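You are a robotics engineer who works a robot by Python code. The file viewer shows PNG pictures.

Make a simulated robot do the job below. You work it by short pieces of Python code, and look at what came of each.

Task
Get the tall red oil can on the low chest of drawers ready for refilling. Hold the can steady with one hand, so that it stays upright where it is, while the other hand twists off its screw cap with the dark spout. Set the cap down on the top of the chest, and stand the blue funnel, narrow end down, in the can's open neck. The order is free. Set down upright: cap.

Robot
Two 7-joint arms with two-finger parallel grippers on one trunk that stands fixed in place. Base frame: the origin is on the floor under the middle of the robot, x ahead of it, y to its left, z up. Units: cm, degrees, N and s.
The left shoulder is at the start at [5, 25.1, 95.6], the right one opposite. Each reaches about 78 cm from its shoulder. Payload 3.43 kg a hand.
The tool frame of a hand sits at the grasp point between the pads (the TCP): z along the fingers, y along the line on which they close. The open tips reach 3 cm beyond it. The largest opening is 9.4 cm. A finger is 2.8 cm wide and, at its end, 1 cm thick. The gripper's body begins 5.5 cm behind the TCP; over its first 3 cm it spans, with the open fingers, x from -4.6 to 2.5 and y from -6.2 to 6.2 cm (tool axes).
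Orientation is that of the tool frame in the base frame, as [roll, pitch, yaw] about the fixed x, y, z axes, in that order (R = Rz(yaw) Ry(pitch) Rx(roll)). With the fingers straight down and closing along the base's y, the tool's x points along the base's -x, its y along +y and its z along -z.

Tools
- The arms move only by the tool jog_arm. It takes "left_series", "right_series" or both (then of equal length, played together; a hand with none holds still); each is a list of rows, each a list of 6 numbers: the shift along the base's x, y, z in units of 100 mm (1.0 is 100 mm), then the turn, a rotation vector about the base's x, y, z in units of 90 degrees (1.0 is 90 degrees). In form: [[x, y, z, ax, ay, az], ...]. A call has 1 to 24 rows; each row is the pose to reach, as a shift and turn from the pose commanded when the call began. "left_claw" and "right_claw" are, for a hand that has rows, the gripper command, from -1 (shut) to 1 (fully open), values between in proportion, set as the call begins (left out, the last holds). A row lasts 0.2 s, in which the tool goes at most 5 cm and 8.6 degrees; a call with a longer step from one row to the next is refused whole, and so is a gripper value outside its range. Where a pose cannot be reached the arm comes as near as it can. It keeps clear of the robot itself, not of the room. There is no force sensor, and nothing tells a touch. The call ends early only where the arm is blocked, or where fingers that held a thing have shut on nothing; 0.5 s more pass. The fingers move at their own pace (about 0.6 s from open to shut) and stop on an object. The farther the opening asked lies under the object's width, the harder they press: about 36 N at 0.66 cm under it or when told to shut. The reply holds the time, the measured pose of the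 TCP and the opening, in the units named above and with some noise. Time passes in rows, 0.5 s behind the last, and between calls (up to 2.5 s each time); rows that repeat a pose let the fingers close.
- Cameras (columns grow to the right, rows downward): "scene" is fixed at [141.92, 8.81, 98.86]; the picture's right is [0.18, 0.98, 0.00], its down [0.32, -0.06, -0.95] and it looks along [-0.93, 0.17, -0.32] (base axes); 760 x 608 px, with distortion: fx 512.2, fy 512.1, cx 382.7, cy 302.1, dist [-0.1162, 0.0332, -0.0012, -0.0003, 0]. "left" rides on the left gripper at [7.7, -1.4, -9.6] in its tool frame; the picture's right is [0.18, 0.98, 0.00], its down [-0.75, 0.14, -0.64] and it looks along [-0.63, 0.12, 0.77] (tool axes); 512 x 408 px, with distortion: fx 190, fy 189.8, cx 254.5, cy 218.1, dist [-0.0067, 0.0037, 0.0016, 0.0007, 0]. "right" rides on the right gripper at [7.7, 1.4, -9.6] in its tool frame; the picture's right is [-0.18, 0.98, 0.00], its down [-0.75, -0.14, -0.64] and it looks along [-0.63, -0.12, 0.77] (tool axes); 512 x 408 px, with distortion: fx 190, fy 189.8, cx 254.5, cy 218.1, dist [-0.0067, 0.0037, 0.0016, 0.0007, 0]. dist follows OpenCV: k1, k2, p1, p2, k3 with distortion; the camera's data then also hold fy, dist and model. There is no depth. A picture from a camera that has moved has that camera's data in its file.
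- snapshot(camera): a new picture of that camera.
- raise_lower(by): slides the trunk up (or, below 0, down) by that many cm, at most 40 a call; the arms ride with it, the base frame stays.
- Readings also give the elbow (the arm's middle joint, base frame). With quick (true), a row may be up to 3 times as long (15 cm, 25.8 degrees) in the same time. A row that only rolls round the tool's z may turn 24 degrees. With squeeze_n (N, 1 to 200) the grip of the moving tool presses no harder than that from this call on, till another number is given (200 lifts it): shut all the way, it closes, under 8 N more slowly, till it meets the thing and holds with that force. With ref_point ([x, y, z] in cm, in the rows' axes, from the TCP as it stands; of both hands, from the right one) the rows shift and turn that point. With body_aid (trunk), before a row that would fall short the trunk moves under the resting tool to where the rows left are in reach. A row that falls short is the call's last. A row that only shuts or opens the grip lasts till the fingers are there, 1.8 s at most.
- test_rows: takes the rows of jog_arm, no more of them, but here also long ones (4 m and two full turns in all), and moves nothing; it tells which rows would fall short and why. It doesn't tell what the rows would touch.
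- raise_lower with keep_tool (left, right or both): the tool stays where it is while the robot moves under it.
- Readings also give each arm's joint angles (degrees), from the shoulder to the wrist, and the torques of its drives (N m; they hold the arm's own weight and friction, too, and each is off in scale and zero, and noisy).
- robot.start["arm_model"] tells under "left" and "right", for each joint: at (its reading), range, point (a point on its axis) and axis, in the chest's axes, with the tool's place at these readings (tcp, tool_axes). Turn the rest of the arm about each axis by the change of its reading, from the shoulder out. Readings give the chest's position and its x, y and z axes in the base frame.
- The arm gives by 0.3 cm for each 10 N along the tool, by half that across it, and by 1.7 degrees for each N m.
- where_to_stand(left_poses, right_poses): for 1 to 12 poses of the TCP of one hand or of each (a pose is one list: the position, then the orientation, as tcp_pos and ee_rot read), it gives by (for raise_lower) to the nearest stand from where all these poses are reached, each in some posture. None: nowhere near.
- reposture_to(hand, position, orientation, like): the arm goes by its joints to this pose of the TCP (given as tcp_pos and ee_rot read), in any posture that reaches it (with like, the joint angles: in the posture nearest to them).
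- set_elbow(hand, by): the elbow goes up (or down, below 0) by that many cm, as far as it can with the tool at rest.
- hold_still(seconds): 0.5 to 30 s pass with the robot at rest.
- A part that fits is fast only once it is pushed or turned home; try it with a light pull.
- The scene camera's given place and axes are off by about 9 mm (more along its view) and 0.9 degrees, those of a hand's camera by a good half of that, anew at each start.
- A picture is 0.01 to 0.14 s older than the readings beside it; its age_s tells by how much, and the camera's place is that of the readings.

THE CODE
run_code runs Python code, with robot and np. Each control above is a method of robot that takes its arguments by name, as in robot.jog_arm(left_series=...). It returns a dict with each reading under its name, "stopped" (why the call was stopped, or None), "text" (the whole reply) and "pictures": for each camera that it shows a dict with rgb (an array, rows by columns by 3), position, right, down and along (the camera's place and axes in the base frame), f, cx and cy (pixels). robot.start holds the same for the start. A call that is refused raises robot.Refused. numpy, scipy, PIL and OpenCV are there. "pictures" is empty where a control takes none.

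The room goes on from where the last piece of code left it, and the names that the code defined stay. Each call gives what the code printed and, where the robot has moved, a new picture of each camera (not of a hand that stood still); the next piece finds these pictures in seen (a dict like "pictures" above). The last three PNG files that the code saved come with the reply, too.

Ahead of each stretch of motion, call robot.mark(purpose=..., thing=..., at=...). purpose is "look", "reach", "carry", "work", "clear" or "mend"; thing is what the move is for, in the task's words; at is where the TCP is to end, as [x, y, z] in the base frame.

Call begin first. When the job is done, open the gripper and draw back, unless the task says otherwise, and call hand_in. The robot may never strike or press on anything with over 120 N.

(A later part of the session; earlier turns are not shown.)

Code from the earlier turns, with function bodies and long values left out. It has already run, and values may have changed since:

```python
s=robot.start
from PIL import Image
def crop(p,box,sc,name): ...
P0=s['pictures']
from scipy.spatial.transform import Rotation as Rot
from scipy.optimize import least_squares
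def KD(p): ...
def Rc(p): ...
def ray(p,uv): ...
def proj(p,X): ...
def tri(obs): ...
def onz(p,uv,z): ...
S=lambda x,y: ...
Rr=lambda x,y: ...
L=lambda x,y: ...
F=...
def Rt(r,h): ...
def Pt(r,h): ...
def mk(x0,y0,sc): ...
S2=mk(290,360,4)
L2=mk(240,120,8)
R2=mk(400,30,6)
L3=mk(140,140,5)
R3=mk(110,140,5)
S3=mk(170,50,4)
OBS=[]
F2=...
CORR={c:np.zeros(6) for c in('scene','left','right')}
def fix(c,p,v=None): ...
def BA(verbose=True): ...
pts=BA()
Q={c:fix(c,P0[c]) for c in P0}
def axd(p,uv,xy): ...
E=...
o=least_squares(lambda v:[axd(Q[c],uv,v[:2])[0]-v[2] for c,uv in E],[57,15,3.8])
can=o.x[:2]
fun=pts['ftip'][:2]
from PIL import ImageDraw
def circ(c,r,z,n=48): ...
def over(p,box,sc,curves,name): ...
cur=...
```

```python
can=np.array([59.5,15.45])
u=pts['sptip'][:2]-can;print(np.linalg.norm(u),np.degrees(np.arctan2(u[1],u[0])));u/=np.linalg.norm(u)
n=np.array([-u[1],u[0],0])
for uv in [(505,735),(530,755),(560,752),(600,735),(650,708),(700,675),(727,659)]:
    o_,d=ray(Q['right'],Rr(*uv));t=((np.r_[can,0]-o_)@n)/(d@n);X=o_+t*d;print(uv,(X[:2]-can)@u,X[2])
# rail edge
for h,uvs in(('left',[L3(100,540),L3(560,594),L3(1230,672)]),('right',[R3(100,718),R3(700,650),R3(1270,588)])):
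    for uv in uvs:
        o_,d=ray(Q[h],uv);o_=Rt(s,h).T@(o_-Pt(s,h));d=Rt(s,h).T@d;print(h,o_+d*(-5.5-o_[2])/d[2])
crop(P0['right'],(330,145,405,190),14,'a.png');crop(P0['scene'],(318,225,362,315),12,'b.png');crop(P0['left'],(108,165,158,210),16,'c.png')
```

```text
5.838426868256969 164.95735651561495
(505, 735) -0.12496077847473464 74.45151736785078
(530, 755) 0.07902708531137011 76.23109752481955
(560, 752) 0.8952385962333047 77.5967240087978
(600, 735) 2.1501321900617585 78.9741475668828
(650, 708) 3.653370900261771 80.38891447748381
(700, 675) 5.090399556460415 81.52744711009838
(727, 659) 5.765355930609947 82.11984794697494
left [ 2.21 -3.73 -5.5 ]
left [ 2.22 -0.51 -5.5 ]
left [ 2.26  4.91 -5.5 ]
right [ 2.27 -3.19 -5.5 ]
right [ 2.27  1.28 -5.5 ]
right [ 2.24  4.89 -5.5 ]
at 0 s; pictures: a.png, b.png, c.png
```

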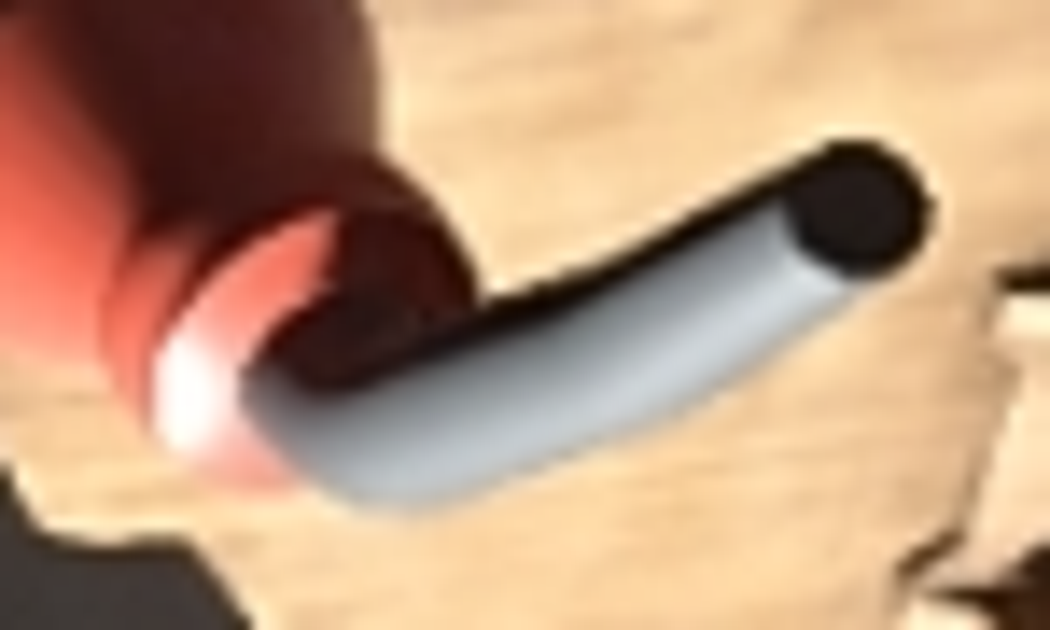

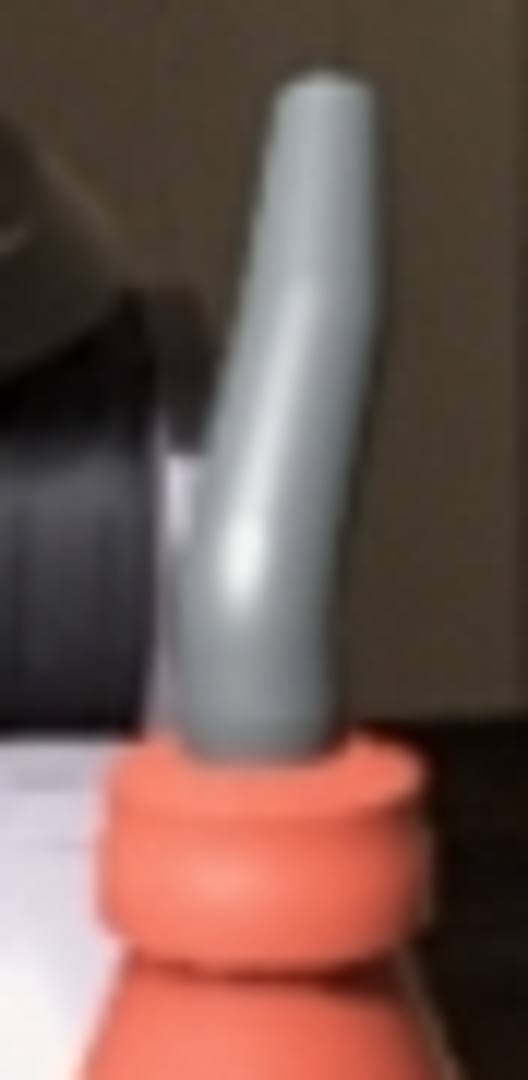

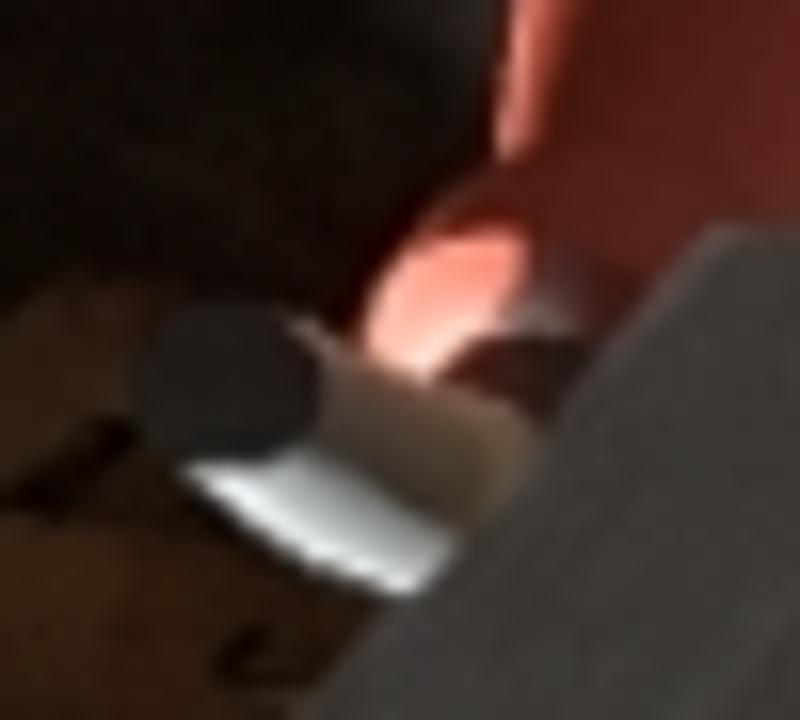

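```python
print('spoon',onz(Q['left'],L2(270,322),47.8),onz(Q['left'],L2(340,278),47.8),onz(Q['left'],L2(340,367),47.8),onz(Q['left'],L2(582,398),47.8))
print('soap',onz(Q['scene'],S2(225,430),49.5))
AM=s['arm_model']
def fk(h,q,cz):
    m=AM[h];R=np.eye(3);t=np.zeros(3);P=[]
    for i in range(7):
        a=np.array(m['axis'][i]);a=a/np.linalg.norm(a);p=np.array(m['point'][i]);P.append(R@p+t+[0,0,cz])
        Ri=Rot.from_rotvec(a*np.radians(q[i]-m['at'][i])).as_matrix();t=R@(p-Ri@p)+t;R=R@Ri
    return R@m['tcp']+t+[0,0,cz],R@np.array(m['tool_axes']).T,P
def ik(h,p,R,q0,cz):
    rg=np.array(AM[h]['range']);q0=np.clip(q0,rg[:,0]+.1,rg[:,1]-.1)
    def f(q):
        a,b,_=fk(h,q,cz);return np.r_[a-p,20*Rot.from_matrix(b@R.T).as_rotvec(),0.002*(q-q0)]
    o=least_squares(f,q0,bounds=(rg[:,0],rg[:,1]));return o.x,np.linalg.norm(o.fun[:6])
def RZ(a): return Rot.from_euler('z',a,degrees=True).as_matrix()
def RY(a): return Rot.from_euler('y',a,degrees=True).as_matrix()
def RX(a): return Rot.from_euler('x',a,degrees=True).as_matrix()
DOWN=np.diag([-1.,1,-1])
def eul(R): return list(Rot.from_matrix(R).as_euler('xyz',degrees=True))
def side(yaw,pitch): return RZ(yaw)@RY(-90+pitch)@DOWN
def cappose(az,tipz=72.0,tilt=4,off=.5,c=None):
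    c=can if c is None else c
    R=RZ(az-180)@RY(tilt)@DOWN
    return np.r_[c,tipz]-R@[off,0,3],R
def row(p0,R0,p,R): return list((np.array(p)-p0)/10)+list(Rot.from_matrix(R@R0.T).as_rotvec(degrees=True)/90)
pl,Rl=cappose(160);print(pl,Rl)
pr,Rr_=np.r_[can,60.5],side(40,15)
for cz in(95.6,92,89,86):
    print(cz,ik('left',pl,Rl,np.array(s['left_joint angles']),cz),ik('left',pl+[0,0,12],Rl,np.array(s['left_joint angles']),cz)[1],ik('right',pr,Rr_,np.array(s['right_joint angles']),cz))
print(robot.where_to_stand(left_poses=[list(pl)+eul(Rl)],right_poses=[list(pr)+eul(Rr_)])['text'])
print(robot.test_rows(left_series=[row(Pt(s,'left'),Rt(s,'left'),pl+[0,0,13],Rl),row(Pt(s,'left'),Rt(s,'left'),pl,Rl)])['text'])
print(robot.test_rows(right_series=[row(Pt(s,'right'),Rt(s,'right'),pr-Rr_[:,2]*12,Rr_),row(Pt(s,'right'),Rt(s,'right'),pr,Rr_)])['text'])
```

```text
spoon [58.98 43.71 47.8 ] [56.74 45.94 47.8 ] [60.28 46.97 47.8 ] [59.69 57.1  47.8 ]
soap [75.74 14.61 49.5 ]
[60.17 15.21 74.96] [[-0.94  0.34 -0.07]
 [ 0.34  0.94  0.02]
 [ 0.07  0.   -1.  ]]
95.6 (array([-66.  , 147.  ,  53.18,  85.56, 113.25, -55.42,  22.  ]), np.float64(10.24692971024729)) 8.765380785786306 (array([  45.73,  -21.66,  -49.39,   21.05, -164.  ,   -6.66, -172.  ]), np.float64(0.3908177749366343))
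92 (array([-66.  , 147.  ,  58.11,  83.27, 112.95, -61.56,  21.76]), np.float64(9.491976354720723)) 8.88435168275839 (array([  42.86,  -15.96,  -49.15,   38.91, -164.  ,    5.25, -172.  ]), np.float64(0.8325455323627108))
89 (array([-66.  , 147.  ,  62.37,  81.38, 112.46, -66.58,  21.62]), np.float64(9.067928189369699)) 9.173371688537673 (array([  42.44,  -13.9 ,  -48.19,   47.6 , -164.  ,   12.31, -172.  ]), np.float64(0.9841908418260806))
86 (array([-66.  , 147.  ,  66.73,  79.55, 111.79, -71.43,  21.53]), np.float64(8.82758453861129)) 9.629706364987875 (array([  42.74,  -12.83,  -47.  ,   54.11, -164.  ,   18.43, -172.  ]), np.float64(1.0565604392283177))
by: None
left hand would fall short: row 1, 2 (row 1: joint 1, 2 at its end (1 is at the shoulder); short by 12.9 cm and 10.0 degrees; another posture of the arm reaches the last pose; with body_aid the robot looks for a place from which the rows are in reach)
right hand would fall short: row 1, 2 (row 1: joint 5 at its end (1 is at the shoulder); short by 8.9 cm and 20.0 degrees; the last pose is in reach with the trunk moved by -10.0 cm; with body_aid the robot looks for a place from which the rows are in reach)
at 0 s; pictures: scene
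```

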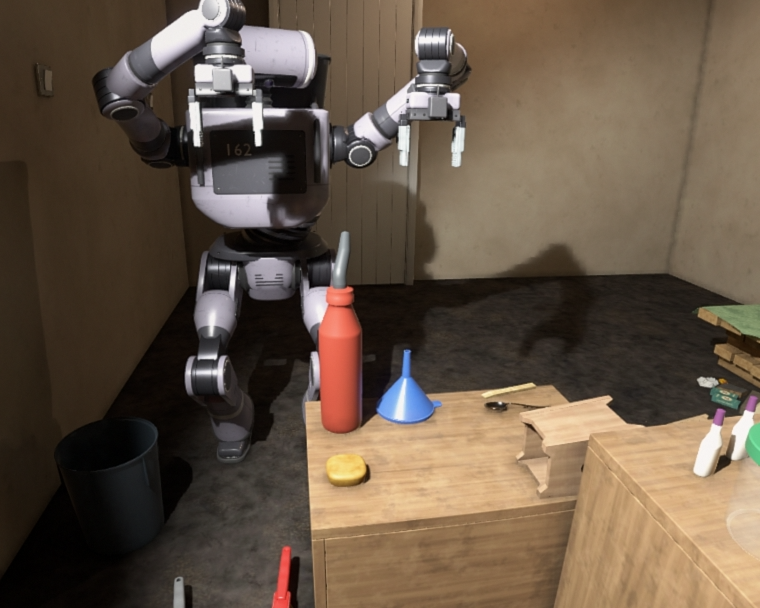

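```python
print('L',robot.where_to_stand(left_poses=[list(pl)+eul(Rl)])['text'])
print('L2',robot.where_to_stand(left_poses=[list(pl)+eul(Rl),list(pl+[0,0,12])+eul(Rl)])['text'])
for cz in(95.6,92,89,86):
    for q0 in([100,0,-90,25,90,-90,0],[100,0,-90,25,-90,90,-170]):
        print(cz,ik('left',pl,Rl,np.array(q0,float),cz))
for yaw in(25,40,60):
  for pitch in(0,15,30):
    for roll in(0,180):
        R=side(yaw,pitch)@RZ(roll);p=np.r_[can,61 if roll==0 else 56]
        print(yaw,pitch,roll,robot.where_to_stand(right_poses=[list(p)+eul(R)])['text'],ik('right',p,R,np.array([45,-10,-50,45,-100,20,-150+roll]),89),ik('right',p,R,np.array([45,-10,-50,45,60,-20,30-roll]),89))
```

```text
L by: None
L2 by: None
95.6 (array([ 88.85,   5.4 , -92.07,  32.14,  91.7 , -91.85,   6.73]), np.float64(0.0006524862060259221))
95.6 (array([  88.43,    6.32,  -90.51,   34.1 ,  -89.92,   92.03, -172.  ]), np.float64(0.17749585730488765))
92 (array([ 92.28,   5.38, -91.27,  32.08,  92.57, -95.34,   6.72]), np.float64(0.0006273463095706901))
92 (array([  91.59,    6.29,  -88.78,   34.05,  -89.87,   95.78, -172.  ]), np.float64(0.17810377722578719))
89 (array([ 95.11,   4.57, -90.56,  30.36,  93.13, -98.3 ,   5.91]), np.float64(0.0005227171981779826))
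89 (array([  94.23,    6.09,  -87.37,   33.63,  -89.9 ,   98.74, -172.  ]), np.float64(0.2841739522797483))
86 (array([  97.94,    2.86,  -89.87,   26.75,   93.41, -101.31,    4.14]), np.float64(0.00028005267846998845))
86 (array([  96.92,    5.75,  -86.06,   32.92,  -89.93,  101.49, -172.  ]), np.float64(0.48962713250775924))
solution.py:74: UserWarning: Gimbal lock detected. Setting third angle to zero since it is not possible to uniquely determine all angles.
25 0 0 by: None (array([  47.27,  -23.  ,  -42.62,   18.43, -164.  ,  -22.95, -172.  ]), np.float64(5.69401789389511)) (array([ 37.59, -23.  , -44.82,  36.6 ,  74.67,  23.42, -60.2 ]), np.float64(0.005451206015038049))
25 0 180 by: None (array([ 48.72, -23.  , -89.15,  20.28, -75.53, -36.56, -39.41]), np.float64(0.9969896288165208)) (array([  31.17,  -23.  ,  -23.4 ,   37.7 ,  -12.7 ,   12.01, -172.  ]), np.float64(4.258158568958907))
25 15 0 by: -10.0 (array([  42.99,  -16.53,  -42.6 ,   44.02, -164.  ,   12.63, -172.  ]), np.float64(5.581377396192681)) (array([ 43.68, -17.09, -58.6 ,  47.79, -37.36, -30.24,  70.76]), np.float64(0.00491329361796372))
25 15 180 by: None (array([ 43.31, -22.12, -57.31,  31.5 , -60.76, -23.16, -86.52]), np.float64(0.009781230833751159)) (array([ 50.88, -19.45, -82.13,  31.63, -42.9 , -29.35, -75.84]), np.float64(0.008163735216391943))
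25 30 0 by: -10.0 (array([  69.96,  -14.4 ,  -99.96,   47.98, -164.  ,   39.65, -100.91]), np.float64(0.005862090709199504)) (array([ 52.62, -16.64, -64.93,  47.97,  -3.07, -41.66,  52.4 ]), np.float64(0.001996989761024788))
25 30 180 by: -10.0 (array([  67.78,  -20.37, -113.45,   35.42, -164.  ,   31.28,   90.61]), np.float64(0.008323413346626398)) (array([  50.97,  -20.31,  -66.98,   35.42,   -9.55,  -32.23, -120.53]), np.float64(0.003011773537108728))
40 0 0 by: -10.0 (array([  42.38,  -15.8 ,  -49.1 ,   36.34, -164.  ,  -12.86, -172.  ]), np.float64(1.346563839591497)) (array([ 39.56, -16.56, -46.7 ,  39.83,  32.56,  10.99, -13.75]), np.float64(0.0015527734519991938))
40 0 180 by: None (array([  50.01,  -23.  ,  -85.16,   11.69, -116.85,  -30.6 ,   -2.68]), np.float64(0.35996762934291193)) (array([  42.66,  -23.  ,  -38.06,   18.51,    3.62,   24.07, -172.  ]), np.float64(0.6479542092508844))
40 15 0 by: -10.0 (array([  42.45,  -13.66,  -48.  ,   48.79, -164.  ,   13.37, -172.  ]), np.float64(1.0006500895586499)) (array([ 39.32, -16.07, -43.1 ,  50.16,   4.8 , -14.81,  11.67]), np.float64(0.002390265188799588))
40 15 180 by: -10.0 (array([ 55.28, -13.  , -90.2 ,  35.15, -54.73, -14.94, -58.  ]), np.float64(0.011880570459611973)) (array([  40.31,  -19.43,  -41.7 ,   35.22,    6.38,   -2.82, -172.  ]), np.float64(0.0032939891949229))
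40 30 0 by: -10.0 (array([  54.51,  -11.02,  -66.06,   50.12, -159.93,   31.14, -151.61]), np.float64(0.001971635035926586)) (array([ 53.46, -11.52, -63.74,  50.1 ,  19.42, -31.55,  26.22]), np.float64(0.0012767088556851084))
40 30 180 by: -10.0 (array([  51.23,  -15.21,  -64.41,   38.32, -161.94,   21.79,   25.09]), np.float64(0.002542098168391351)) (array([  50.74,  -15.46,  -62.95,   38.31,   17.81,  -21.97, -156.34]), np.float64(0.0015841439725123969))
60 0 0 by: None (array([  59.35,  -13.51,  -95.96,   22.38, -141.86,  -32.36, -146.66]), np.float64(0.005621587950884017)) (array([ 57.72, -13.43, -88.12,  22.44,  27.72,  31.42,  35.95]), np.float64(0.0051529098124021185))
60 0 180 by: None (array([  54.63,  -20.08,  -98.31,    7.88, -143.58,  -37.9 ,   35.58]), np.float64(1.7648038240636057)) (array([  53.8 ,  -20.06,  -86.87,    7.87,   23.76,   37.49, -143.24]), np.float64(1.7603561353442336))
60 15 0 by: -10.0 (array([  69.94,   -7.84, -109.3 ,   39.06, -132.6 ,  -13.87, -141.2 ]), np.float64(0.004150410593445674)) (array([ 46.29, -14.73, -38.08,  39.06,  84.37, -26.28, -70.83]), np.float64(0.0072339816199430826))
60 15 180 by: None (array([  60.03,  -20.46, -110.66,    9.54, -151.04,  -27.64,   55.24]), np.float64(0.058998880862578935)) (array([  59.24,  -20.31, -101.65,    9.41,   18.23,   27.38, -123.14]), np.float64(0.05446799452879182))
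60 30 0 by: -10.0 (array([  79.4 ,   -8.15, -116.95,   48.16,  -90.19,    3.57, -172.  ]), np.float64(1.45222617027189)) (array([ 56.74, -11.2 , -58.73,  40.28,  70.15, -30.12, -33.66]), np.float64(0.003610097106362585))
60 30 180 by: None (array([ 55.28, -18.12, -52.03,  23.05, -96.48,  26.62, -58.68]), np.float64(0.009476005806213859)) (array([  72.  ,  -19.09, -134.89,   23.02,   26.31,   16.71,  -95.66]), np.float64(0.008937791392955731))
at 0 s; pictures: scene
```

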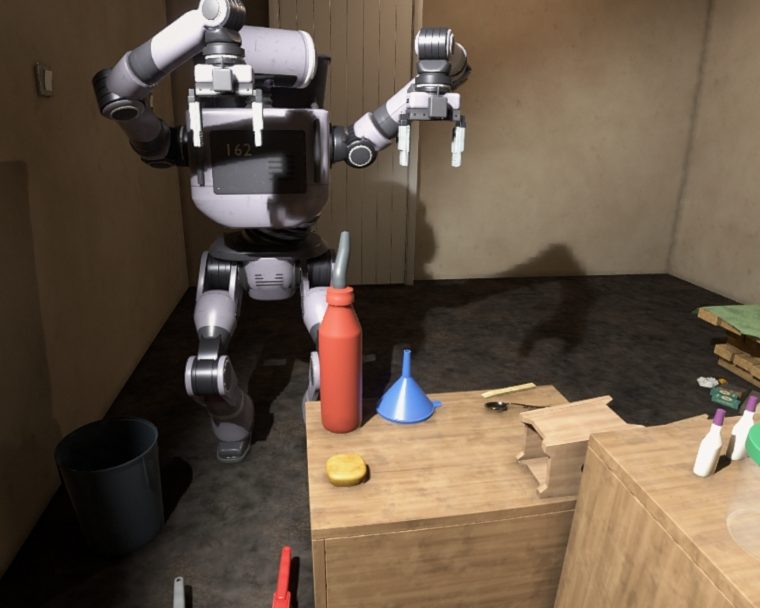

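```python
cz=91.5
print('max',[ (j,round(np.linalg.norm(fk('left',[90,0,0,j,0,0,0],0)[2][5]-[5,25.11,0]),2)) for j in(2,10,20,25,30,40)])
pl,Rl=cappose(168)
plpre=np.array([51.,18,90.])
def path(h,qa,qb,cz):
    for t in np.linspace(0,1,11):
        p,R,P=fk(h,qa+t*(qb-qa),cz);print('  ',round(t,1),p,'z',R[:,2],'wr',P[5],'el',P[3])
for q0 in([100,10,-90,45,90,-90,0],[100,10,-90,45,-90,90,-160]):
    q,e=ik('left',plpre,Rl,np.array(q0,float),cz);print(q,e);path('left',np.array(s['left_joint angles']),q,cz)
Rg=side(45,18);pg=np.r_[can,59.5]-1.2*Rg[:,2];prpre=pg-11*Rg[:,2]
for q0 in([45,-5,-60,70,10,-25,20],[45,-5,-60,70,-150,25,-150]):
    q,e=ik('right',prpre,Rg,np.array(q0,float),cz);print(prpre,q,e,ik('right',pg,Rg,q,cz));path('right',np.array(s['right_joint angles']),q,cz)
```

```text
max [(2, np.float64(58.62)), (10, np.float64(58.68)), (20, np.float64(58.36)), (25, np.float64(58.03)), (30, np.float64(57.6)), (40, np.float64(56.39))]
[ 109.25   24.73  -88.2    67.35  105.   -109.02   33.33] 0.0009246060026100295
   0.0 [43.89 34.58 91.9 ] z [ 0.  0. -1.] wr [ 43.89  34.57 110.9 ] el [ 17.08  45.23 109.92]
   0.1 [41.14 44.03 93.44] z [ 0.08 -0.07 -0.99] wr [ 39.59  45.44 112.33] el [ 11.34  49.27 107.8 ]
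   0.2 [37.96 50.53 91.61] z [ 0.14 -0.19 -0.97] wr [ 35.31  54.17 110.07] el [  7.26  52.32 103.51]
   0.3 [36.28 53.4  87.38] z [ 0.17 -0.34 -0.93] wr [ 33.07  59.78 104.99] el [ 5.63 54.22 97.99]
   0.4 [36.98 52.58 82.56] z [ 0.16 -0.48 -0.86] wr [33.99 61.7  98.96] el [ 6.72 54.88 92.43]
   0.5 [39.75 48.59 78.92] z [ 0.1  -0.59 -0.8 ] wr [37.93 59.85 94.12] el [10.27 54.27 88.05]
   0.6 [43.47 42.39 77.52] z [-0.01 -0.64 -0.77] wr [43.6  54.59 92.08] el [15.52 52.44 85.79]
   0.7 [46.91 35.2  78.46] z [-0.12 -0.61 -0.79] wr [49.16 46.72 93.4 ] el [21.35 49.49 86.19]
   0.8 [49.31 28.19 81.22] z [-0.19 -0.48 -0.86] wr [52.92 37.25 97.53] el [26.57 45.59 89.23]
   0.9 [50.58 22.29 85.16] z [-0.18 -0.26 -0.95] wr [ 53.97  27.26 103.18] el [30.12 40.93 94.39]
   1.0 [51. 18. 90.] z [-0.07  0.01 -1.  ] wr [ 52.3   17.73 108.95] el [ 31.29  35.74 100.76]
[ 108.43   24.69  -86.71   67.37  -76.06  109.77 -146.45] 0.0006662246713341535
   0.0 [43.89 34.58 91.9 ] z [ 0.  0. -1.] wr [ 43.89  34.57 110.9 ] el [ 17.08  45.23 109.92]
   0.1 [48.98 48.18 96.06] z [ 0.49  0.15 -0.86] wr [ 39.6   45.4  112.34] el [ 11.36  49.27 107.8 ]
   0.2 [50.06 60.23 99.79] z [ 0.78  0.32 -0.54] wr [ 35.33  54.11 110.12] el [  7.29  52.32 103.51]
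   0.3 [ 50.16  67.15 101.31] z [ 0.9   0.39 -0.2 ] wr [ 33.08  59.73 105.09] el [ 5.65 54.22 97.99]
   0.4 [ 52.08  67.06 101.12] z [0.95 0.28 0.11] wr [33.97 61.69 99.1 ] el [ 6.72 54.88 92.43]
   0.5 [ 55.81  59.56 100.5 ] z [ 0.94 -0.02  0.33] wr [37.86 59.89 94.26] el [10.25 54.27 88.03]
   0.6 [58.68 46.1  99.72] z [ 0.8  -0.45  0.4 ] wr [43.51 54.7  92.18] el [15.47 52.44 85.73]
   0.7 [58.09 30.67 97.59] z [ 0.47 -0.85  0.22] wr [49.07 46.88 93.45] el [21.3  49.5  86.06]
   0.8 [54.58 18.98 93.2 ] z [ 0.09 -0.97 -0.23] wr [52.87 37.4  97.55] el [26.54 45.59 89.02]
   0.9 [51.59 15.1  88.86] z [-0.12 -0.65 -0.75] wr [ 53.95  27.36 103.19] el [30.15 40.93 94.11]
   1.0 [51. 18. 90.] z [-0.07  0.01 -1.  ] wr [ 52.29  17.71 108.95] el [ 31.41  35.73 100.43]
[51.3   7.25 63.27] [ 31.66  10.16 -56.86  88.33   9.55 -27.97  23.21] 0.00040836425499492273 (array([ 45.65,  -9.29, -61.8 ,  46.61,  13.98,  -9.75,  22.65]), np.float64(0.0017370429386248068))
   0.0 [46.46 -2.91 95.5 ] z [ 0.  0. -1.] wr [ 46.43  -2.93 114.5 ] el [ 32.79 -25.27 102.32]
   0.1 [45.25  2.75 91.48] z [-0.15  0.3  -0.94] wr [ 48.12  -2.92 109.38] el [ 33.99 -25.6   98.47]
   0.2 [43.49  7.78 89.63] z [-0.3   0.57 -0.77] wr [ 49.18  -2.97 104.23] el [ 34.66 -25.94  94.5 ]
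   0.3 [42.35 11.65 89.56] z [-0.38  0.78 -0.5 ] wr [49.62 -3.08 99.11] el [ 34.78 -26.28  90.48]
   0.4 [42.63 14.06 90.33] z [-0.36  0.91 -0.2 ] wr [49.48 -3.25 94.1 ] el [ 34.36 -26.63  86.47]
   0.5 [44.56 14.98 90.68] z [-0.22  0.97  0.07] wr [48.79 -3.49 89.26] el [ 33.39 -26.97  82.57]
   0.6 [47.72 14.59 89.46] z [0.01 0.97 0.25] wr [47.59 -3.78 84.63] el [ 31.91 -27.32  78.83]
   0.7 [51.14 13.24 85.91] z [0.27 0.91 0.3 ] wr [45.91 -4.14 80.27] el [ 29.93 -27.66  75.33]
   0.8 [53.58 11.33 79.91] z [0.51 0.84 0.19] wr [43.81 -4.55 76.22] el [ 27.5  -28.01  72.14]
   0.9 [53.89  9.24 71.99] z [ 0.66  0.75 -0.03] wr [41.34 -5.01 72.5 ] el [ 24.66 -28.36  69.31]
   1.0 [51.3   7.25 63.27] z [ 0.67  0.67 -0.31] wr [38.52 -5.53 69.15] el [ 21.46 -28.71  66.89]
[51.3   7.25 63.27] [  26.16    6.02  -48.62   88.26 -164.     29.46 -172.  ] 0.09722814238365651 (array([  43.36,  -10.65,  -55.96,   46.61, -157.8 ,   10.59, -172.  ]), np.float64(0.0019629494479299326))
   0.0 [46.46 -2.91 95.5 ] z [ 0.  0. -1.] wr [ 46.43  -2.93 114.5 ] el [ 32.79 -25.27 102.32]
   0.1 [49.21 -0.81 90.43] z [ 0.06  0.1  -0.99] wr [ 48.06  -2.71 109.29] el [ 34.06 -25.4   98.22]
   0.2 [51.38  1.25 85.64] z [ 0.12  0.2  -0.97] wr [ 49.03  -2.6  104.1 ] el [ 34.72 -25.53  93.98]
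   0.3 [53.02  3.18 81.25] z [ 0.19  0.3  -0.93] wr [49.41 -2.6  98.99] el [ 34.76 -25.67  89.7 ]
   0.4 [54.15  4.91 77.32] z [ 0.26  0.4  -0.88] wr [49.22 -2.71 94.02] el [ 34.19 -25.81  85.44]
   0.5 [54.81  6.34 73.88] z [ 0.33  0.49 -0.81] wr [48.52 -2.93 89.22] el [ 33.02 -25.96  81.32]
   0.6 [55.01  7.4  70.93] z [ 0.4   0.56 -0.72] wr [47.34 -3.26 84.66] el [ 31.26 -26.11  77.4 ]
   0.7 [54.77  8.03 68.43] z [ 0.48  0.62 -0.63] wr [45.72 -3.69 80.34] el [ 28.96 -26.26  73.78]
   0.8 [54.09  8.19 66.36] z [ 0.55  0.65 -0.52] wr [43.7  -4.23 76.3 ] el [ 26.16 -26.42  70.52]
   0.9 [52.95  7.9  64.66] z [ 0.61  0.67 -0.42] wr [41.32 -4.87 72.56] el [ 22.92 -26.58  67.7 ]
   1.0 [51.32  7.23 63.27] z [ 0.67  0.68 -0.31] wr [38.6  -5.6  69.15] el [ 19.3  -26.74  65.38]
at 0 s; pictures: none, as the robot has not moved
```

```python
from scipy.spatial.transform import Slerp, RotationSpline
from scipy.interpolate import PchipInterpolator
Rg=side(55,20);pg=np.r_[can,59.5]-1.2*Rg[:,2];prpre=pg-9*Rg[:,2]
robot.mark(purpose='reach',thing='oil can',at=[float(x) for x in pg])
r=robot.raise_lower(by=-4);print(r['text'])
CMD={h:(Pt(r,h),Rt(r,h)) for h in('left','right')}
def traj(h,wps,v=4.0,w=7.5,ease=True,start=None,nmin=2):
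    W=[start or CMD[h]]+wps
    d=[0]
    for (a,A),(b,B) in zip(W,W[1:]): d.append(d[-1]+max(np.linalg.norm(np.array(b)-a)/v,np.degrees(Rot.from_matrix(B@A.T).magnitude())/w,1e-3))
    d=np.array(d);ps=PchipInterpolator(d,np.array([x[0] for x in W]));rs=Slerp(d,Rot.from_matrix([x[1] for x in W]))
    n=max(nmin,int(np.ceil(d[-1]+(1 if ease else 0))))
    wt=np.ones(n)
    if ease and n>2: wt[0]=wt[-1]=.5
    t=np.clip(np.cumsum(wt)/wt.sum()*d[-1],0,d[-1])
    return [(ps(x),rs(x).as_matrix()) for x in t]
def rows(h,T): return [[float(x) for x in row(*CMD[h],p,R)] for p,R in T]
def test(h,T): print(len(T),robot.test_rows(**{h+'_series':rows(h,T)})['text'])
def show(r,hs=('left','right')):
    print('t',r['t'],'stopped',r['stopped'],'chest',r['chest position'])
    for h in hs: print(h,r[h+'_tcp_pos'],r[h+'_ee_rot'],'w',r[h+'_grip_width'],'err',Pt(r,h)-CMD[h][0],Rot.from_matrix(Rt(r,h)@CMD[h][1].T).as_rotvec(degrees=True),'\n   q',r[h+'_joint angles'],'tau',r[h+'_joint torques'])
def go(h,T,claw=None,**k):
    global r
    a={h+'_series':rows(h,T)}
    if claw is not None: a[h+'_claw']=claw
    r=robot.jog_arm(**a,**k);CMD[h]=(np.array(T[-1][0]),T[-1][1]);show(r)
    extra=[l for l in r['text'].split('\n') if not l.startswith(('t:','left_','right_','trunk travel','chest '))]
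    if extra: print(extra)
    return r
T=traj('right',[(np.array([50,2.,76]),Slerp([0,1],Rot.from_matrix([CMD['right'][1],Rg]))(.62).as_matrix()),(prpre,Rg)])
test('right',T+[(pg,Rg)])
for p,R in T: print(p,R[:,2])
```

```text
t: 1.1
left_tcp_pos: [43.86, 34.55, 91.98]
left_ee_rot: [-179.9, 0.1, 179.9]
left_grip_width: 9.39
left_joint angles: [-29.0, 135.3, 37.0, 89.3, 128.5, -89.4, 24.7]
left_joint torques: [11.57, 6.3, 5.1, -2.64, -0.2, 0.11, 0.09]
left_elbow: [17.04, 45.1, 109.93]
right_tcp_pos: [46.5, -2.86, 95.58]
right_ee_rot: [-180.0, 0.1, 180.0]
right_grip_width: 9.39
right_joint angles: [110.3, 3.9, -74.1, 61.6, -79.1, 114.2, -117.1]
right_joint torques: [13.33, 1.59, 6.89, 0.87, -0.01, -0.15, 0.03]
right_elbow: [32.85, -24.92, 102.42]
trunk travel left (down, up): [-13.1, 30.0]
chest position: [0.05, 0.03, 91.61]
chest axes: [[1.0, 0.0, 0.0], [0.0, 1.0, 0.0], [0.0, 0.0, 1.0]]
14 every row is in reach
[46.62 -2.7  94.33] [ 0.05  0.03 -1.  ]
[46.93 -2.27 91.79] [ 0.14  0.08 -0.99]
[47.31 -1.74 89.22] [ 0.22  0.14 -0.97]
[47.76 -1.12 86.6 ] [ 0.3   0.2  -0.93]
[48.27 -0.41 83.96] [ 0.37  0.27 -0.89]
[48.83  0.37 81.28] [ 0.43  0.34 -0.84]
[49.42  1.19 78.57] [ 0.47  0.41 -0.78]
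[50.04  2.05 75.84] [ 0.51  0.48 -0.71]
[50.74  3.04 73.06] [ 0.54  0.55 -0.64]
[51.57  4.2  70.23] [ 0.56  0.62 -0.56]
[52.5   5.49 67.36] [ 0.56  0.68 -0.47]
[53.49  6.88 64.45] [ 0.55  0.74 -0.39]
[54.    7.6  62.99] [ 0.54  0.77 -0.34]
at 1 s; pictures: scene, right, left
```

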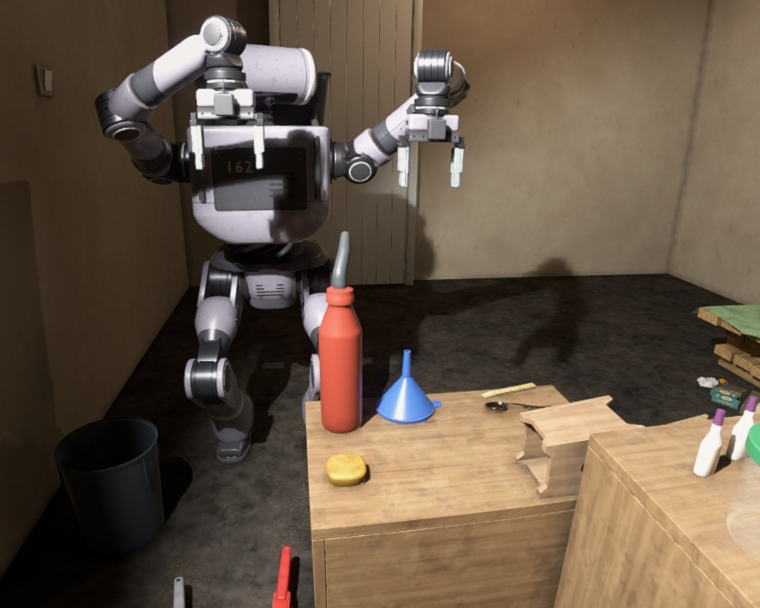

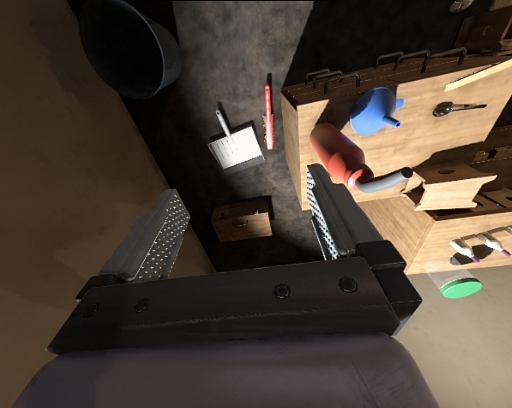

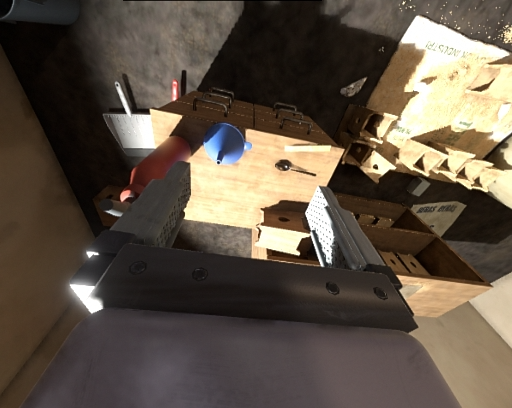

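```python
P1=dict(seen);r1=r
go('right',T,claw=1)
def cancur(c): return [circ(c,3.79,47.8),circ(c,3.79,59.5),circ(c,3.79,66.3),circ(c,2.3,71.5),circ(c,2.3,73.6)]
def funcur(c): return [circ(c,5.7,47.3),circ(c,.92,54.3),circ(c,.7,59.7)]
print(r['pictures'].keys())
P2=r['pictures'];r2=r
over(fix('right',P2['right']),(80,40,430,300),4,cancur(can)+funcur(fun)+[pts['corner'],pts['far']],'a.png')
```

```text
t 4.2 stopped None chest [0.05, 0.03, 91.65]
left [43.85, 34.56, 91.93] [-179.9, 0.0, 179.9] w 9.39 err [-0.01  0.01 -0.05] [0.  0.1 0. ] 
   q [-29.0, 135.3, 36.9, 89.4, 128.4, -89.3, 24.7] tau [12.06, 6.64, 5.53, -2.95, -0.13, 0.03, 0.07]
right [54.0, 7.41, 62.84] [-179.4, 70.0, -124.3] w 9.39 err [-0.   -0.19 -0.15] [-0.12 -0.17  0.14] 
   q [56.6, 16.1, -84.9, 77.6, -160.0, 11.9, -138.7] tau [13.38, -1.94, 9.15, 4.62, -0.22, -0.86, 0.01]
["right joints allow a turn about the tool's z of: [190.0, -40.0]"]
dict_keys([])
Traceback (most recent call last):
  File "code11", line 8, in <module>
    over(fix('right',P2['right']),(80,40,430,300),4,cancur(can)+funcur(fun)+[pts['corner'],pts['far']],'a.png')
                     ~~^^^^^^^^^
KeyError: 'right'
at 4 s; pictures: scene, right
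```

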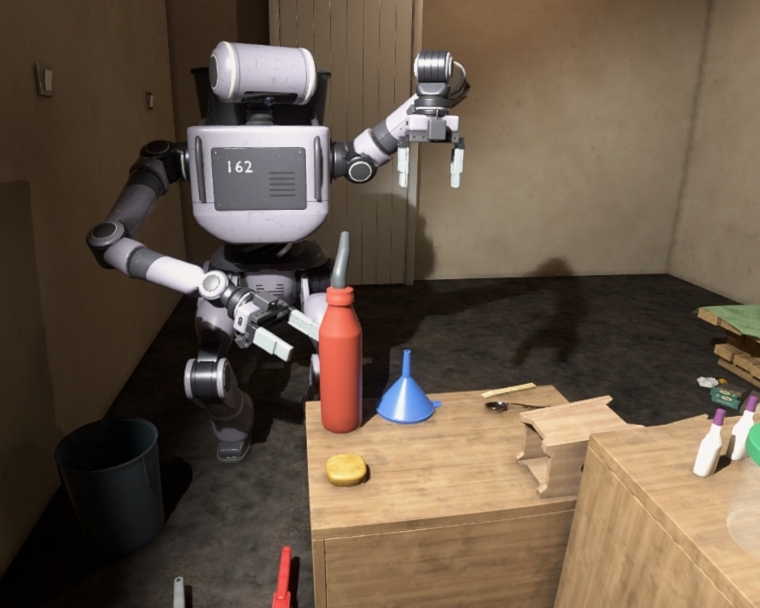

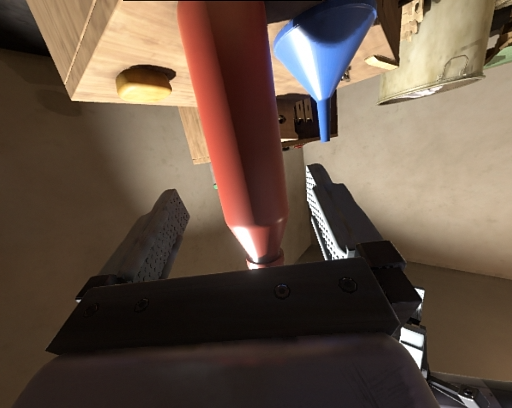

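```python
P2=dict(seen)
over(fix('right',P2['right']),(50,0,410,290),4,cancur(can)+funcur(fun)+[pts['c2'],pts['far']],'a.png')
def tips(r,h):
    w=r[h+'_grip_width']/2;return [Pt(r,h)+np.array([[1.4,sg*w,3],[-1.4,sg*w,3],[-1.4,sg*(w+1),3],[1.4,sg*(w+1),3],[1.4,sg*w,3]])@Rt(r,h).T for sg in(1,-1)]
over(fix('scene',P2['scene']),(220,270,380,390),8,tips(r,'right'),'b.png')
```

```text
at 4 s; pictures: a.png, b.png
```

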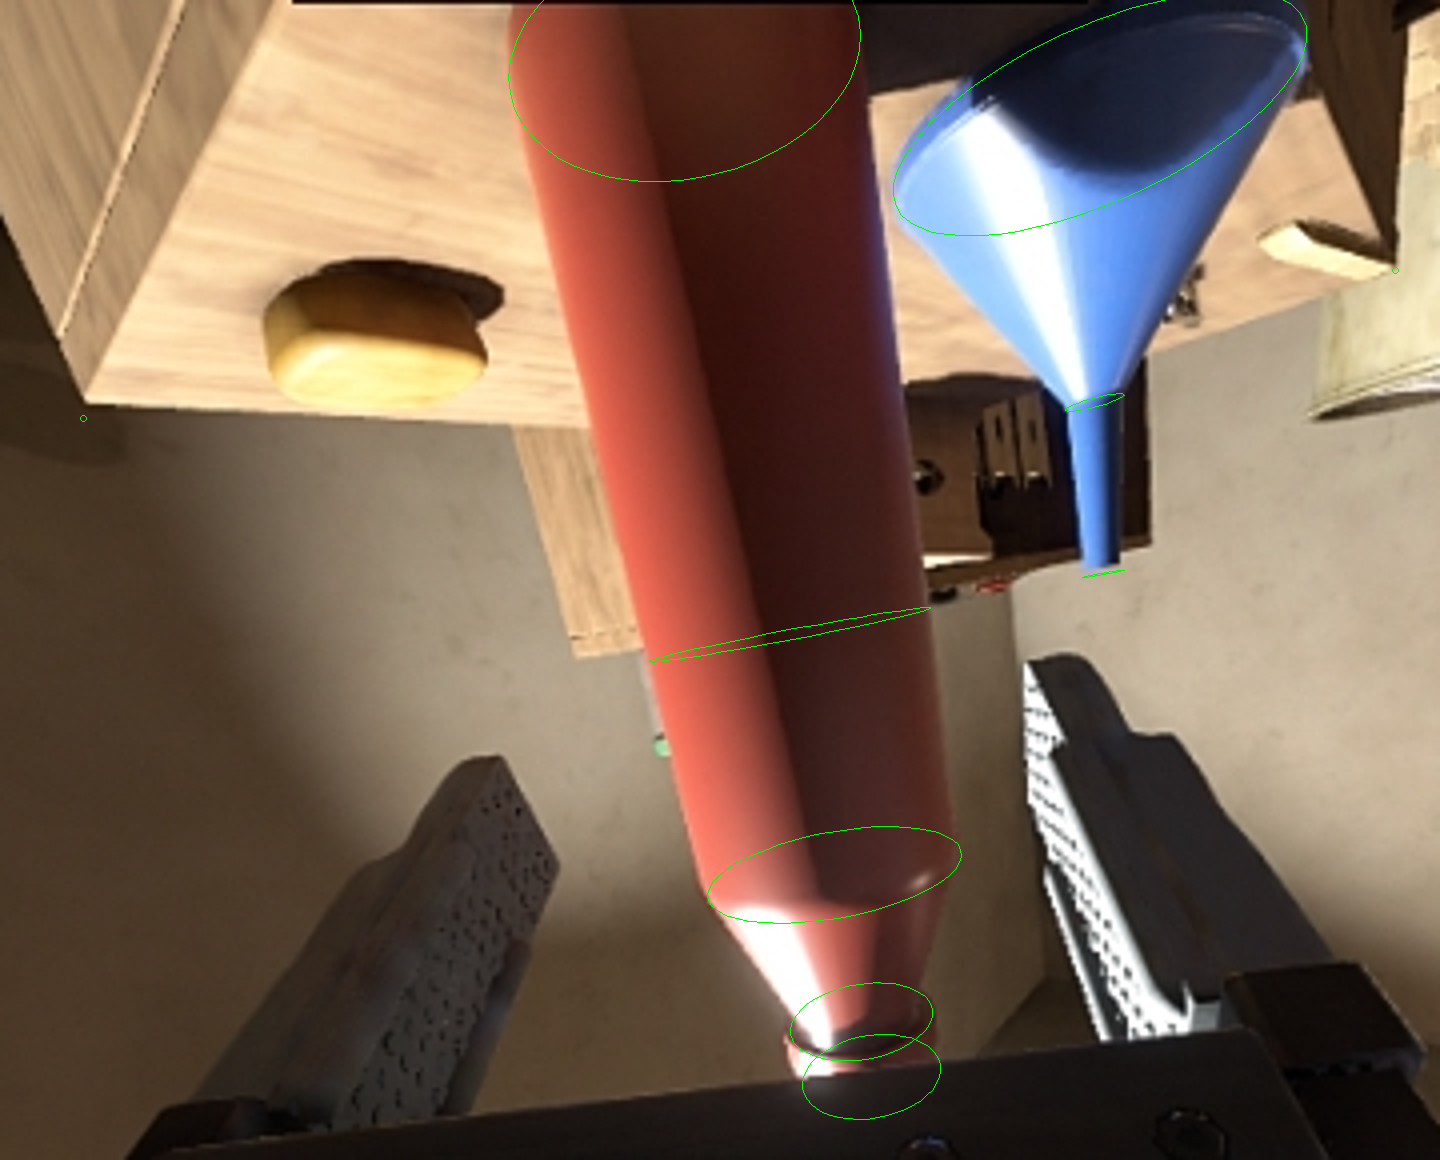

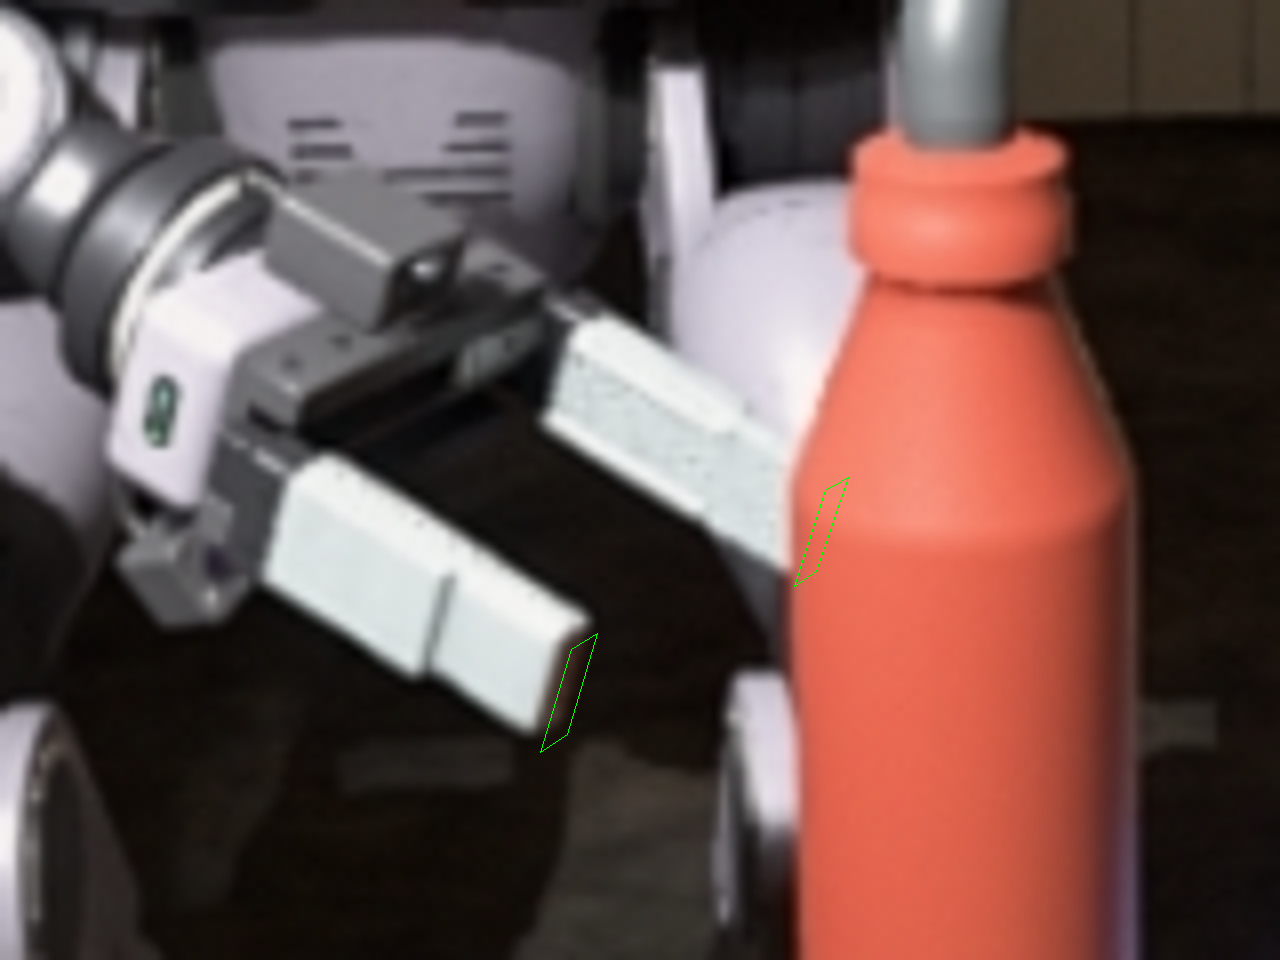

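```python
A=mk(50,0,4);B=mk(220,270,8)
OBS+= [('right',P2['right'],'far',A(85,402),.7),('right',P2['right'],'c2',A(1396,262),.7),('right',P2['right'],'ftip',A(1102,566),.5),
('scene',P2['scene'],Pt(r,'right')+Rt(r,'right')@[0,-5.2,3],B(566,678),.4)]
pts=BA()
Q={c:fix(c,P0[c]) for c in P0};Q2=fix('right',P2['right'])
E2=[(Q[c],uv) for c,uv in E]+[(Q2,A(*uv)) for uv in[(540,200),(592,425),(680,800),(880,150),(905,380),(948,760)]]
o=least_squares(lambda v:[axd(p,uv,v[:2])[0]-v[2] for p,uv in E2],[57,15,3.8]);print(o.x,o.fun);can=o.x[:2];fun=pts['ftip'][:2]
for n,uv in dict(cbL=B(850,245),cbR=B(1070,238),ctL=B(853,160),ctR=B(1067,153)).items(): print(n,axd(Q['scene'],uv,can))
def front(p,uv,c,rad):
    o_,d=ray(p,uv);a=d[:2]@d[:2];b=(o_[:2]-c)@d[:2];cc=(o_[:2]-c)@(o_[:2]-c)-rad**2;t=(-b-np.sqrt(b*b-a*cc))/a;return o_+t*d
print(front(Q['scene'],B(960,186),can,2.25),front(Q['scene'],B(960,286),can,2.25),front(Q2,A(865,1058),can,2.25))
```

```text
scene [ 0.44 -0.35 -0.99 -0.08 -0.76 -1.  ]
left [ 0.02  0.06 -0.2  -0.02  0.68 -0.21]
right [ 1.18 -0.2   0.02 -0.38 -0.3   0.11]
bh1 [75.23 59.56 57.86]
bh2 [85.5  43.07 56.53]
c2 [50.67 62.79 46.61]
corner [50.62  8.81 46.6 ]
far [87.86  8.88 46.58]
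ftip [55.81 28.46 59.46]
sptip [53.91 17.05 82.05]
st1 [54.43 45.65 47.21]
st2 [50.29 58.17 47.45]
tab [54.89 36.16 46.9 ]
[-0.25  0.21  0.28  0.05  0.08 -0.1  -0.37  2.26  0.36 -0.5   0.15 -0.15 -0.01  1.01  0.33 -0.66 -0.56  1.    0.01 -0.03 -0.08 -0.05  0.05  0.07  0.31 -0.59
  0.05  2.52 -0.09  0.54  0.07  0.15  0.4  -0.25 -0.06 -0.28 -0.35  0.06 -0.12  0.09  0.05  0.06  0.08  0.03 -0.09 -0.1   0.94  0.11 -0.4   0.09  0.06 -0.11
  0.32 -0.25 -0.35  0.24  1.25 -0.66 -0.27 -0.9  -0.11 -0.49 -0.64 -1.14  1.1  -0.24 -0.66 -0.49 -0.35 -0.23  0.78 -0.31  0.65 -0.36 -0.93  0.01 -0.3   0.28
  0.24  0.15 -0.02  0.06  0.12  0.52  0.73 -0.58 -1.1  -0.14 -1.26 -1.67  0.06  0.18 -0.56 -0.06  1.95 -0.61  3.38 -0.57  0.04 -1.1  -0.86  0.31  0.39 -0.06]
[59.63 15.51  3.82] [-0.04  0.02  0.04  0.02  0.08 -0.02 -0.07  0.15  0.04 -0.11 -0.   -0.13 -0.12 -0.07 -0.01  0.08  0.11  0.05 -0.02]
cbL (np.float64(2.2992348402694063), np.float64(71.4786554147083))
cbR (np.float64(2.40367868592736), np.float64(71.56256372917018))
ctL (np.float64(2.191304632118958), np.float64(73.37892863171284))
ctR (np.float64(2.3516412818080297), np.float64(73.4709849813313))
[61.88 15.4  73.47] [61.88 15.37 71.27] [58.17 13.8  71.67]
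at 4 s; pictures: none, as the robot has not moved
```

```python
can=np.array([59.6,15.5]);pg=np.r_[can,59.5]-1.2*Rg[:,2]
robot.mark(purpose='reach',thing='oil can',at=[float(x) for x in pg])
T=traj('right',[(pg,Rg)],v=2.5)
go('right',T)
if r['stopped'] is None and np.linalg.norm(Pt(r,'right')-pg)<.4:
    go('right',[CMD['right']],claw=-1)
```

```text
t 5.5 stopped None chest [0.05, 0.03, 91.65]
left [43.86, 34.57, 91.93] [-179.9, 0.0, 179.9] w 9.39 err [ 0.    0.02 -0.05] [0.  0.1 0. ] 
   q [-29.0, 135.3, 36.9, 89.4, 128.4, -89.3, 24.7] tau [12.24, 6.27, 5.47, -2.81, -0.16, 0.05, 0.01]
right [58.75, 14.49, 59.87] [-179.8, 70.0, -124.8] w 9.39 err [-0.2  -0.09 -0.04] [-0.04 -0.06  0.01] 
   q [62.6, -6.1, -96.6, 41.6, -152.5, -3.1, -135.0] tau [14.39, -2.26, 7.07, 3.06, 0.08, -0.81, 0.02]
["right joints allow a turn about the tool's z of: [340.0, -40.0]"]
t 6.8 stopped None chest [0.05, 0.03, 91.65]
left [43.98, 34.55, 92.0] [-179.9, 0.0, 179.9] w 9.39 err [0.12 0.   0.02] [0.  0.1 0. ] 
   q [-29.0, 135.3, 36.9, 89.3, 128.4, -89.3, 24.7] tau [12.37, 6.8, 5.35, -2.91, -0.16, 0.05, 0.06]
right [58.76, 14.47, 59.88] [-179.7, 69.9, -124.8] w 7.43 err [-0.19 -0.11 -0.03] [-0.14 -0.03 -0.08] 
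   q [62.5, -6.0, -96.5, 41.8, -152.6, -3.0, -135.1] tau [14.7, -2.59, 6.6, 2.99, 0.13, -0.85, 0.05]
["right joints allow a turn about the tool's z of: [340.0, -40.0]"]
at 7 s; pictures: scene, right
```

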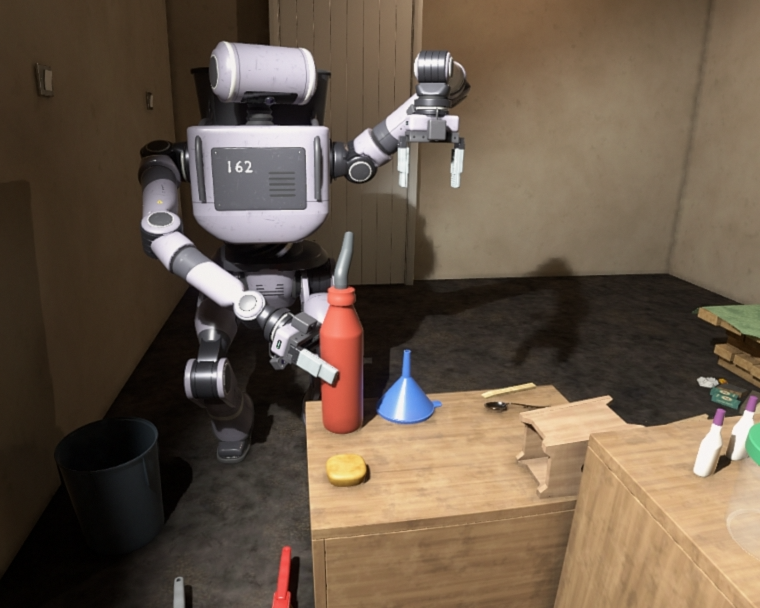

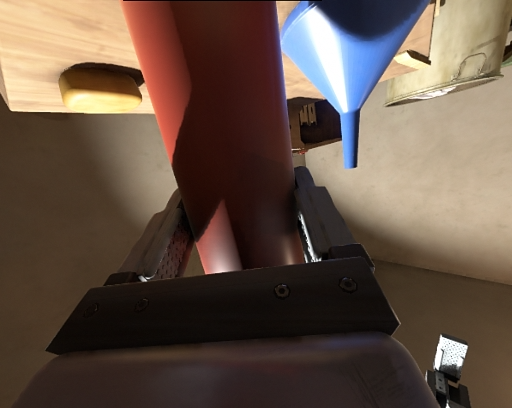

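```python
P3=dict(seen)
over(fix('scene',P3['scene']),(290,220,470,450),5,cancur(can)+[pts['sptip']],'a.png')
over(fix('right',P3['right']),(50,0,450,290),3,cancur(can)+funcur(fun)+[pts['ftip']],'b.png')
def edges(p,y,x0=305,x1=375):
    im=np.asarray(p['rgb']).astype(float);v=(im[y-1:y+2,x0:x1,0]-im[y-1:y+2,x0:x1,1]).mean(0);th=55
    i=np.where(v>th)[0];a,b=i[0],i[-1]
    return x0+a-(v[a]-th)/(v[a]-v[a-1]),x0+b+(v[b]-th)/(v[b]-v[b+1])
for y in(293,298,315,335,345,395,420):
    a,b=edges(P0['scene'],y),edges(P3['scene'],y);print(y,np.array(a),np.array(b),np.mean(b)-np.mean(a))
Rpre=RZ(-12)@RY(-8)@DOWN;plpre=np.array([50.,23,93.])
qpre,e=ik('left',plpre,Rpre,np.array([100,20,-85,65,-80,100,-150.]),91.65);print(qpre,e);path('left',np.array(r['left_joint angles']),qpre,91.65)
```

```text
293 [325.68 351.64] [327.   352.98] 1.3322756175103905
298 [325.28 352.36] [326.62 353.84] 1.4108146598543954
315 [323.51 354.02] [324.98 355.34] 1.3940956775969084
335 [317.83 358.85] [319.18 360.2 ] 1.353983516483538
345 [317.97 357.96] [319.46 359.15] 1.3364994026284762
395 [319.39 356.77] [320.68 357.93] 1.2281654597322813
420 [320.34 355.95] [321.39 357.21] 1.1529723707665198
[ 109.96   37.74  -81.48   81.48  -81.34  105.9  -145.97] 0.0004501455148519379
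   0.0 [43.92 34.57 92.05] z [ 0.  0. -1.] wr [ 43.89  34.57 111.05] el [ 17.07  45.19 110.12]
   0.1 [48.94 47.09 96.64] z [ 0.49  0.16 -0.85] wr [ 39.56  43.99 112.87] el [ 11.44  48.83 108.55]
   0.2 [ 50.22  57.89 101.65] z [ 0.78  0.33 -0.53] wr [ 35.31  51.68 111.65] el [  7.23  51.71 104.97]
   0.3 [ 50.11  63.93 105.03] z [ 0.92  0.37 -0.16] wr [ 32.72  56.9  108.05] el [  5.14  53.7  100.15]
   0.4 [ 50.94  63.68 106.52] z [0.96 0.24 0.16] wr [ 32.73  59.19 103.48] el [ 5.47 54.73 95.12]
   0.5 [ 52.95  57.04 106.64] z [ 0.93 -0.07  0.37] wr [35.35 58.41 99.64] el [ 8.08 54.77 90.9 ]
   0.6 [ 54.43  45.5  105.43] z [ 0.78 -0.49  0.4 ] wr [39.64 54.74 97.88] el [12.4  53.82 88.39]
   0.7 [ 53.75  32.59 102.21] z [ 0.5  -0.84  0.18] wr [44.17 48.64 98.81] el [17.55 51.95 88.15]
   0.8 [51.46 23.   96.97] z [ 0.21 -0.94 -0.27] wr [ 47.48  40.85 102.14] el [22.51 49.22 90.32]
   0.9 [49.92 20.05 92.33] z [ 0.07 -0.64 -0.77] wr [ 48.62  32.19 106.88] el [26.3  45.78 94.62]
   1.0 [50. 23. 93.] z [ 0.14 -0.03 -0.99] wr [ 47.41  23.54 111.81] el [ 28.16  41.76 100.38]
at 7 s; pictures: a.png, b.png
```

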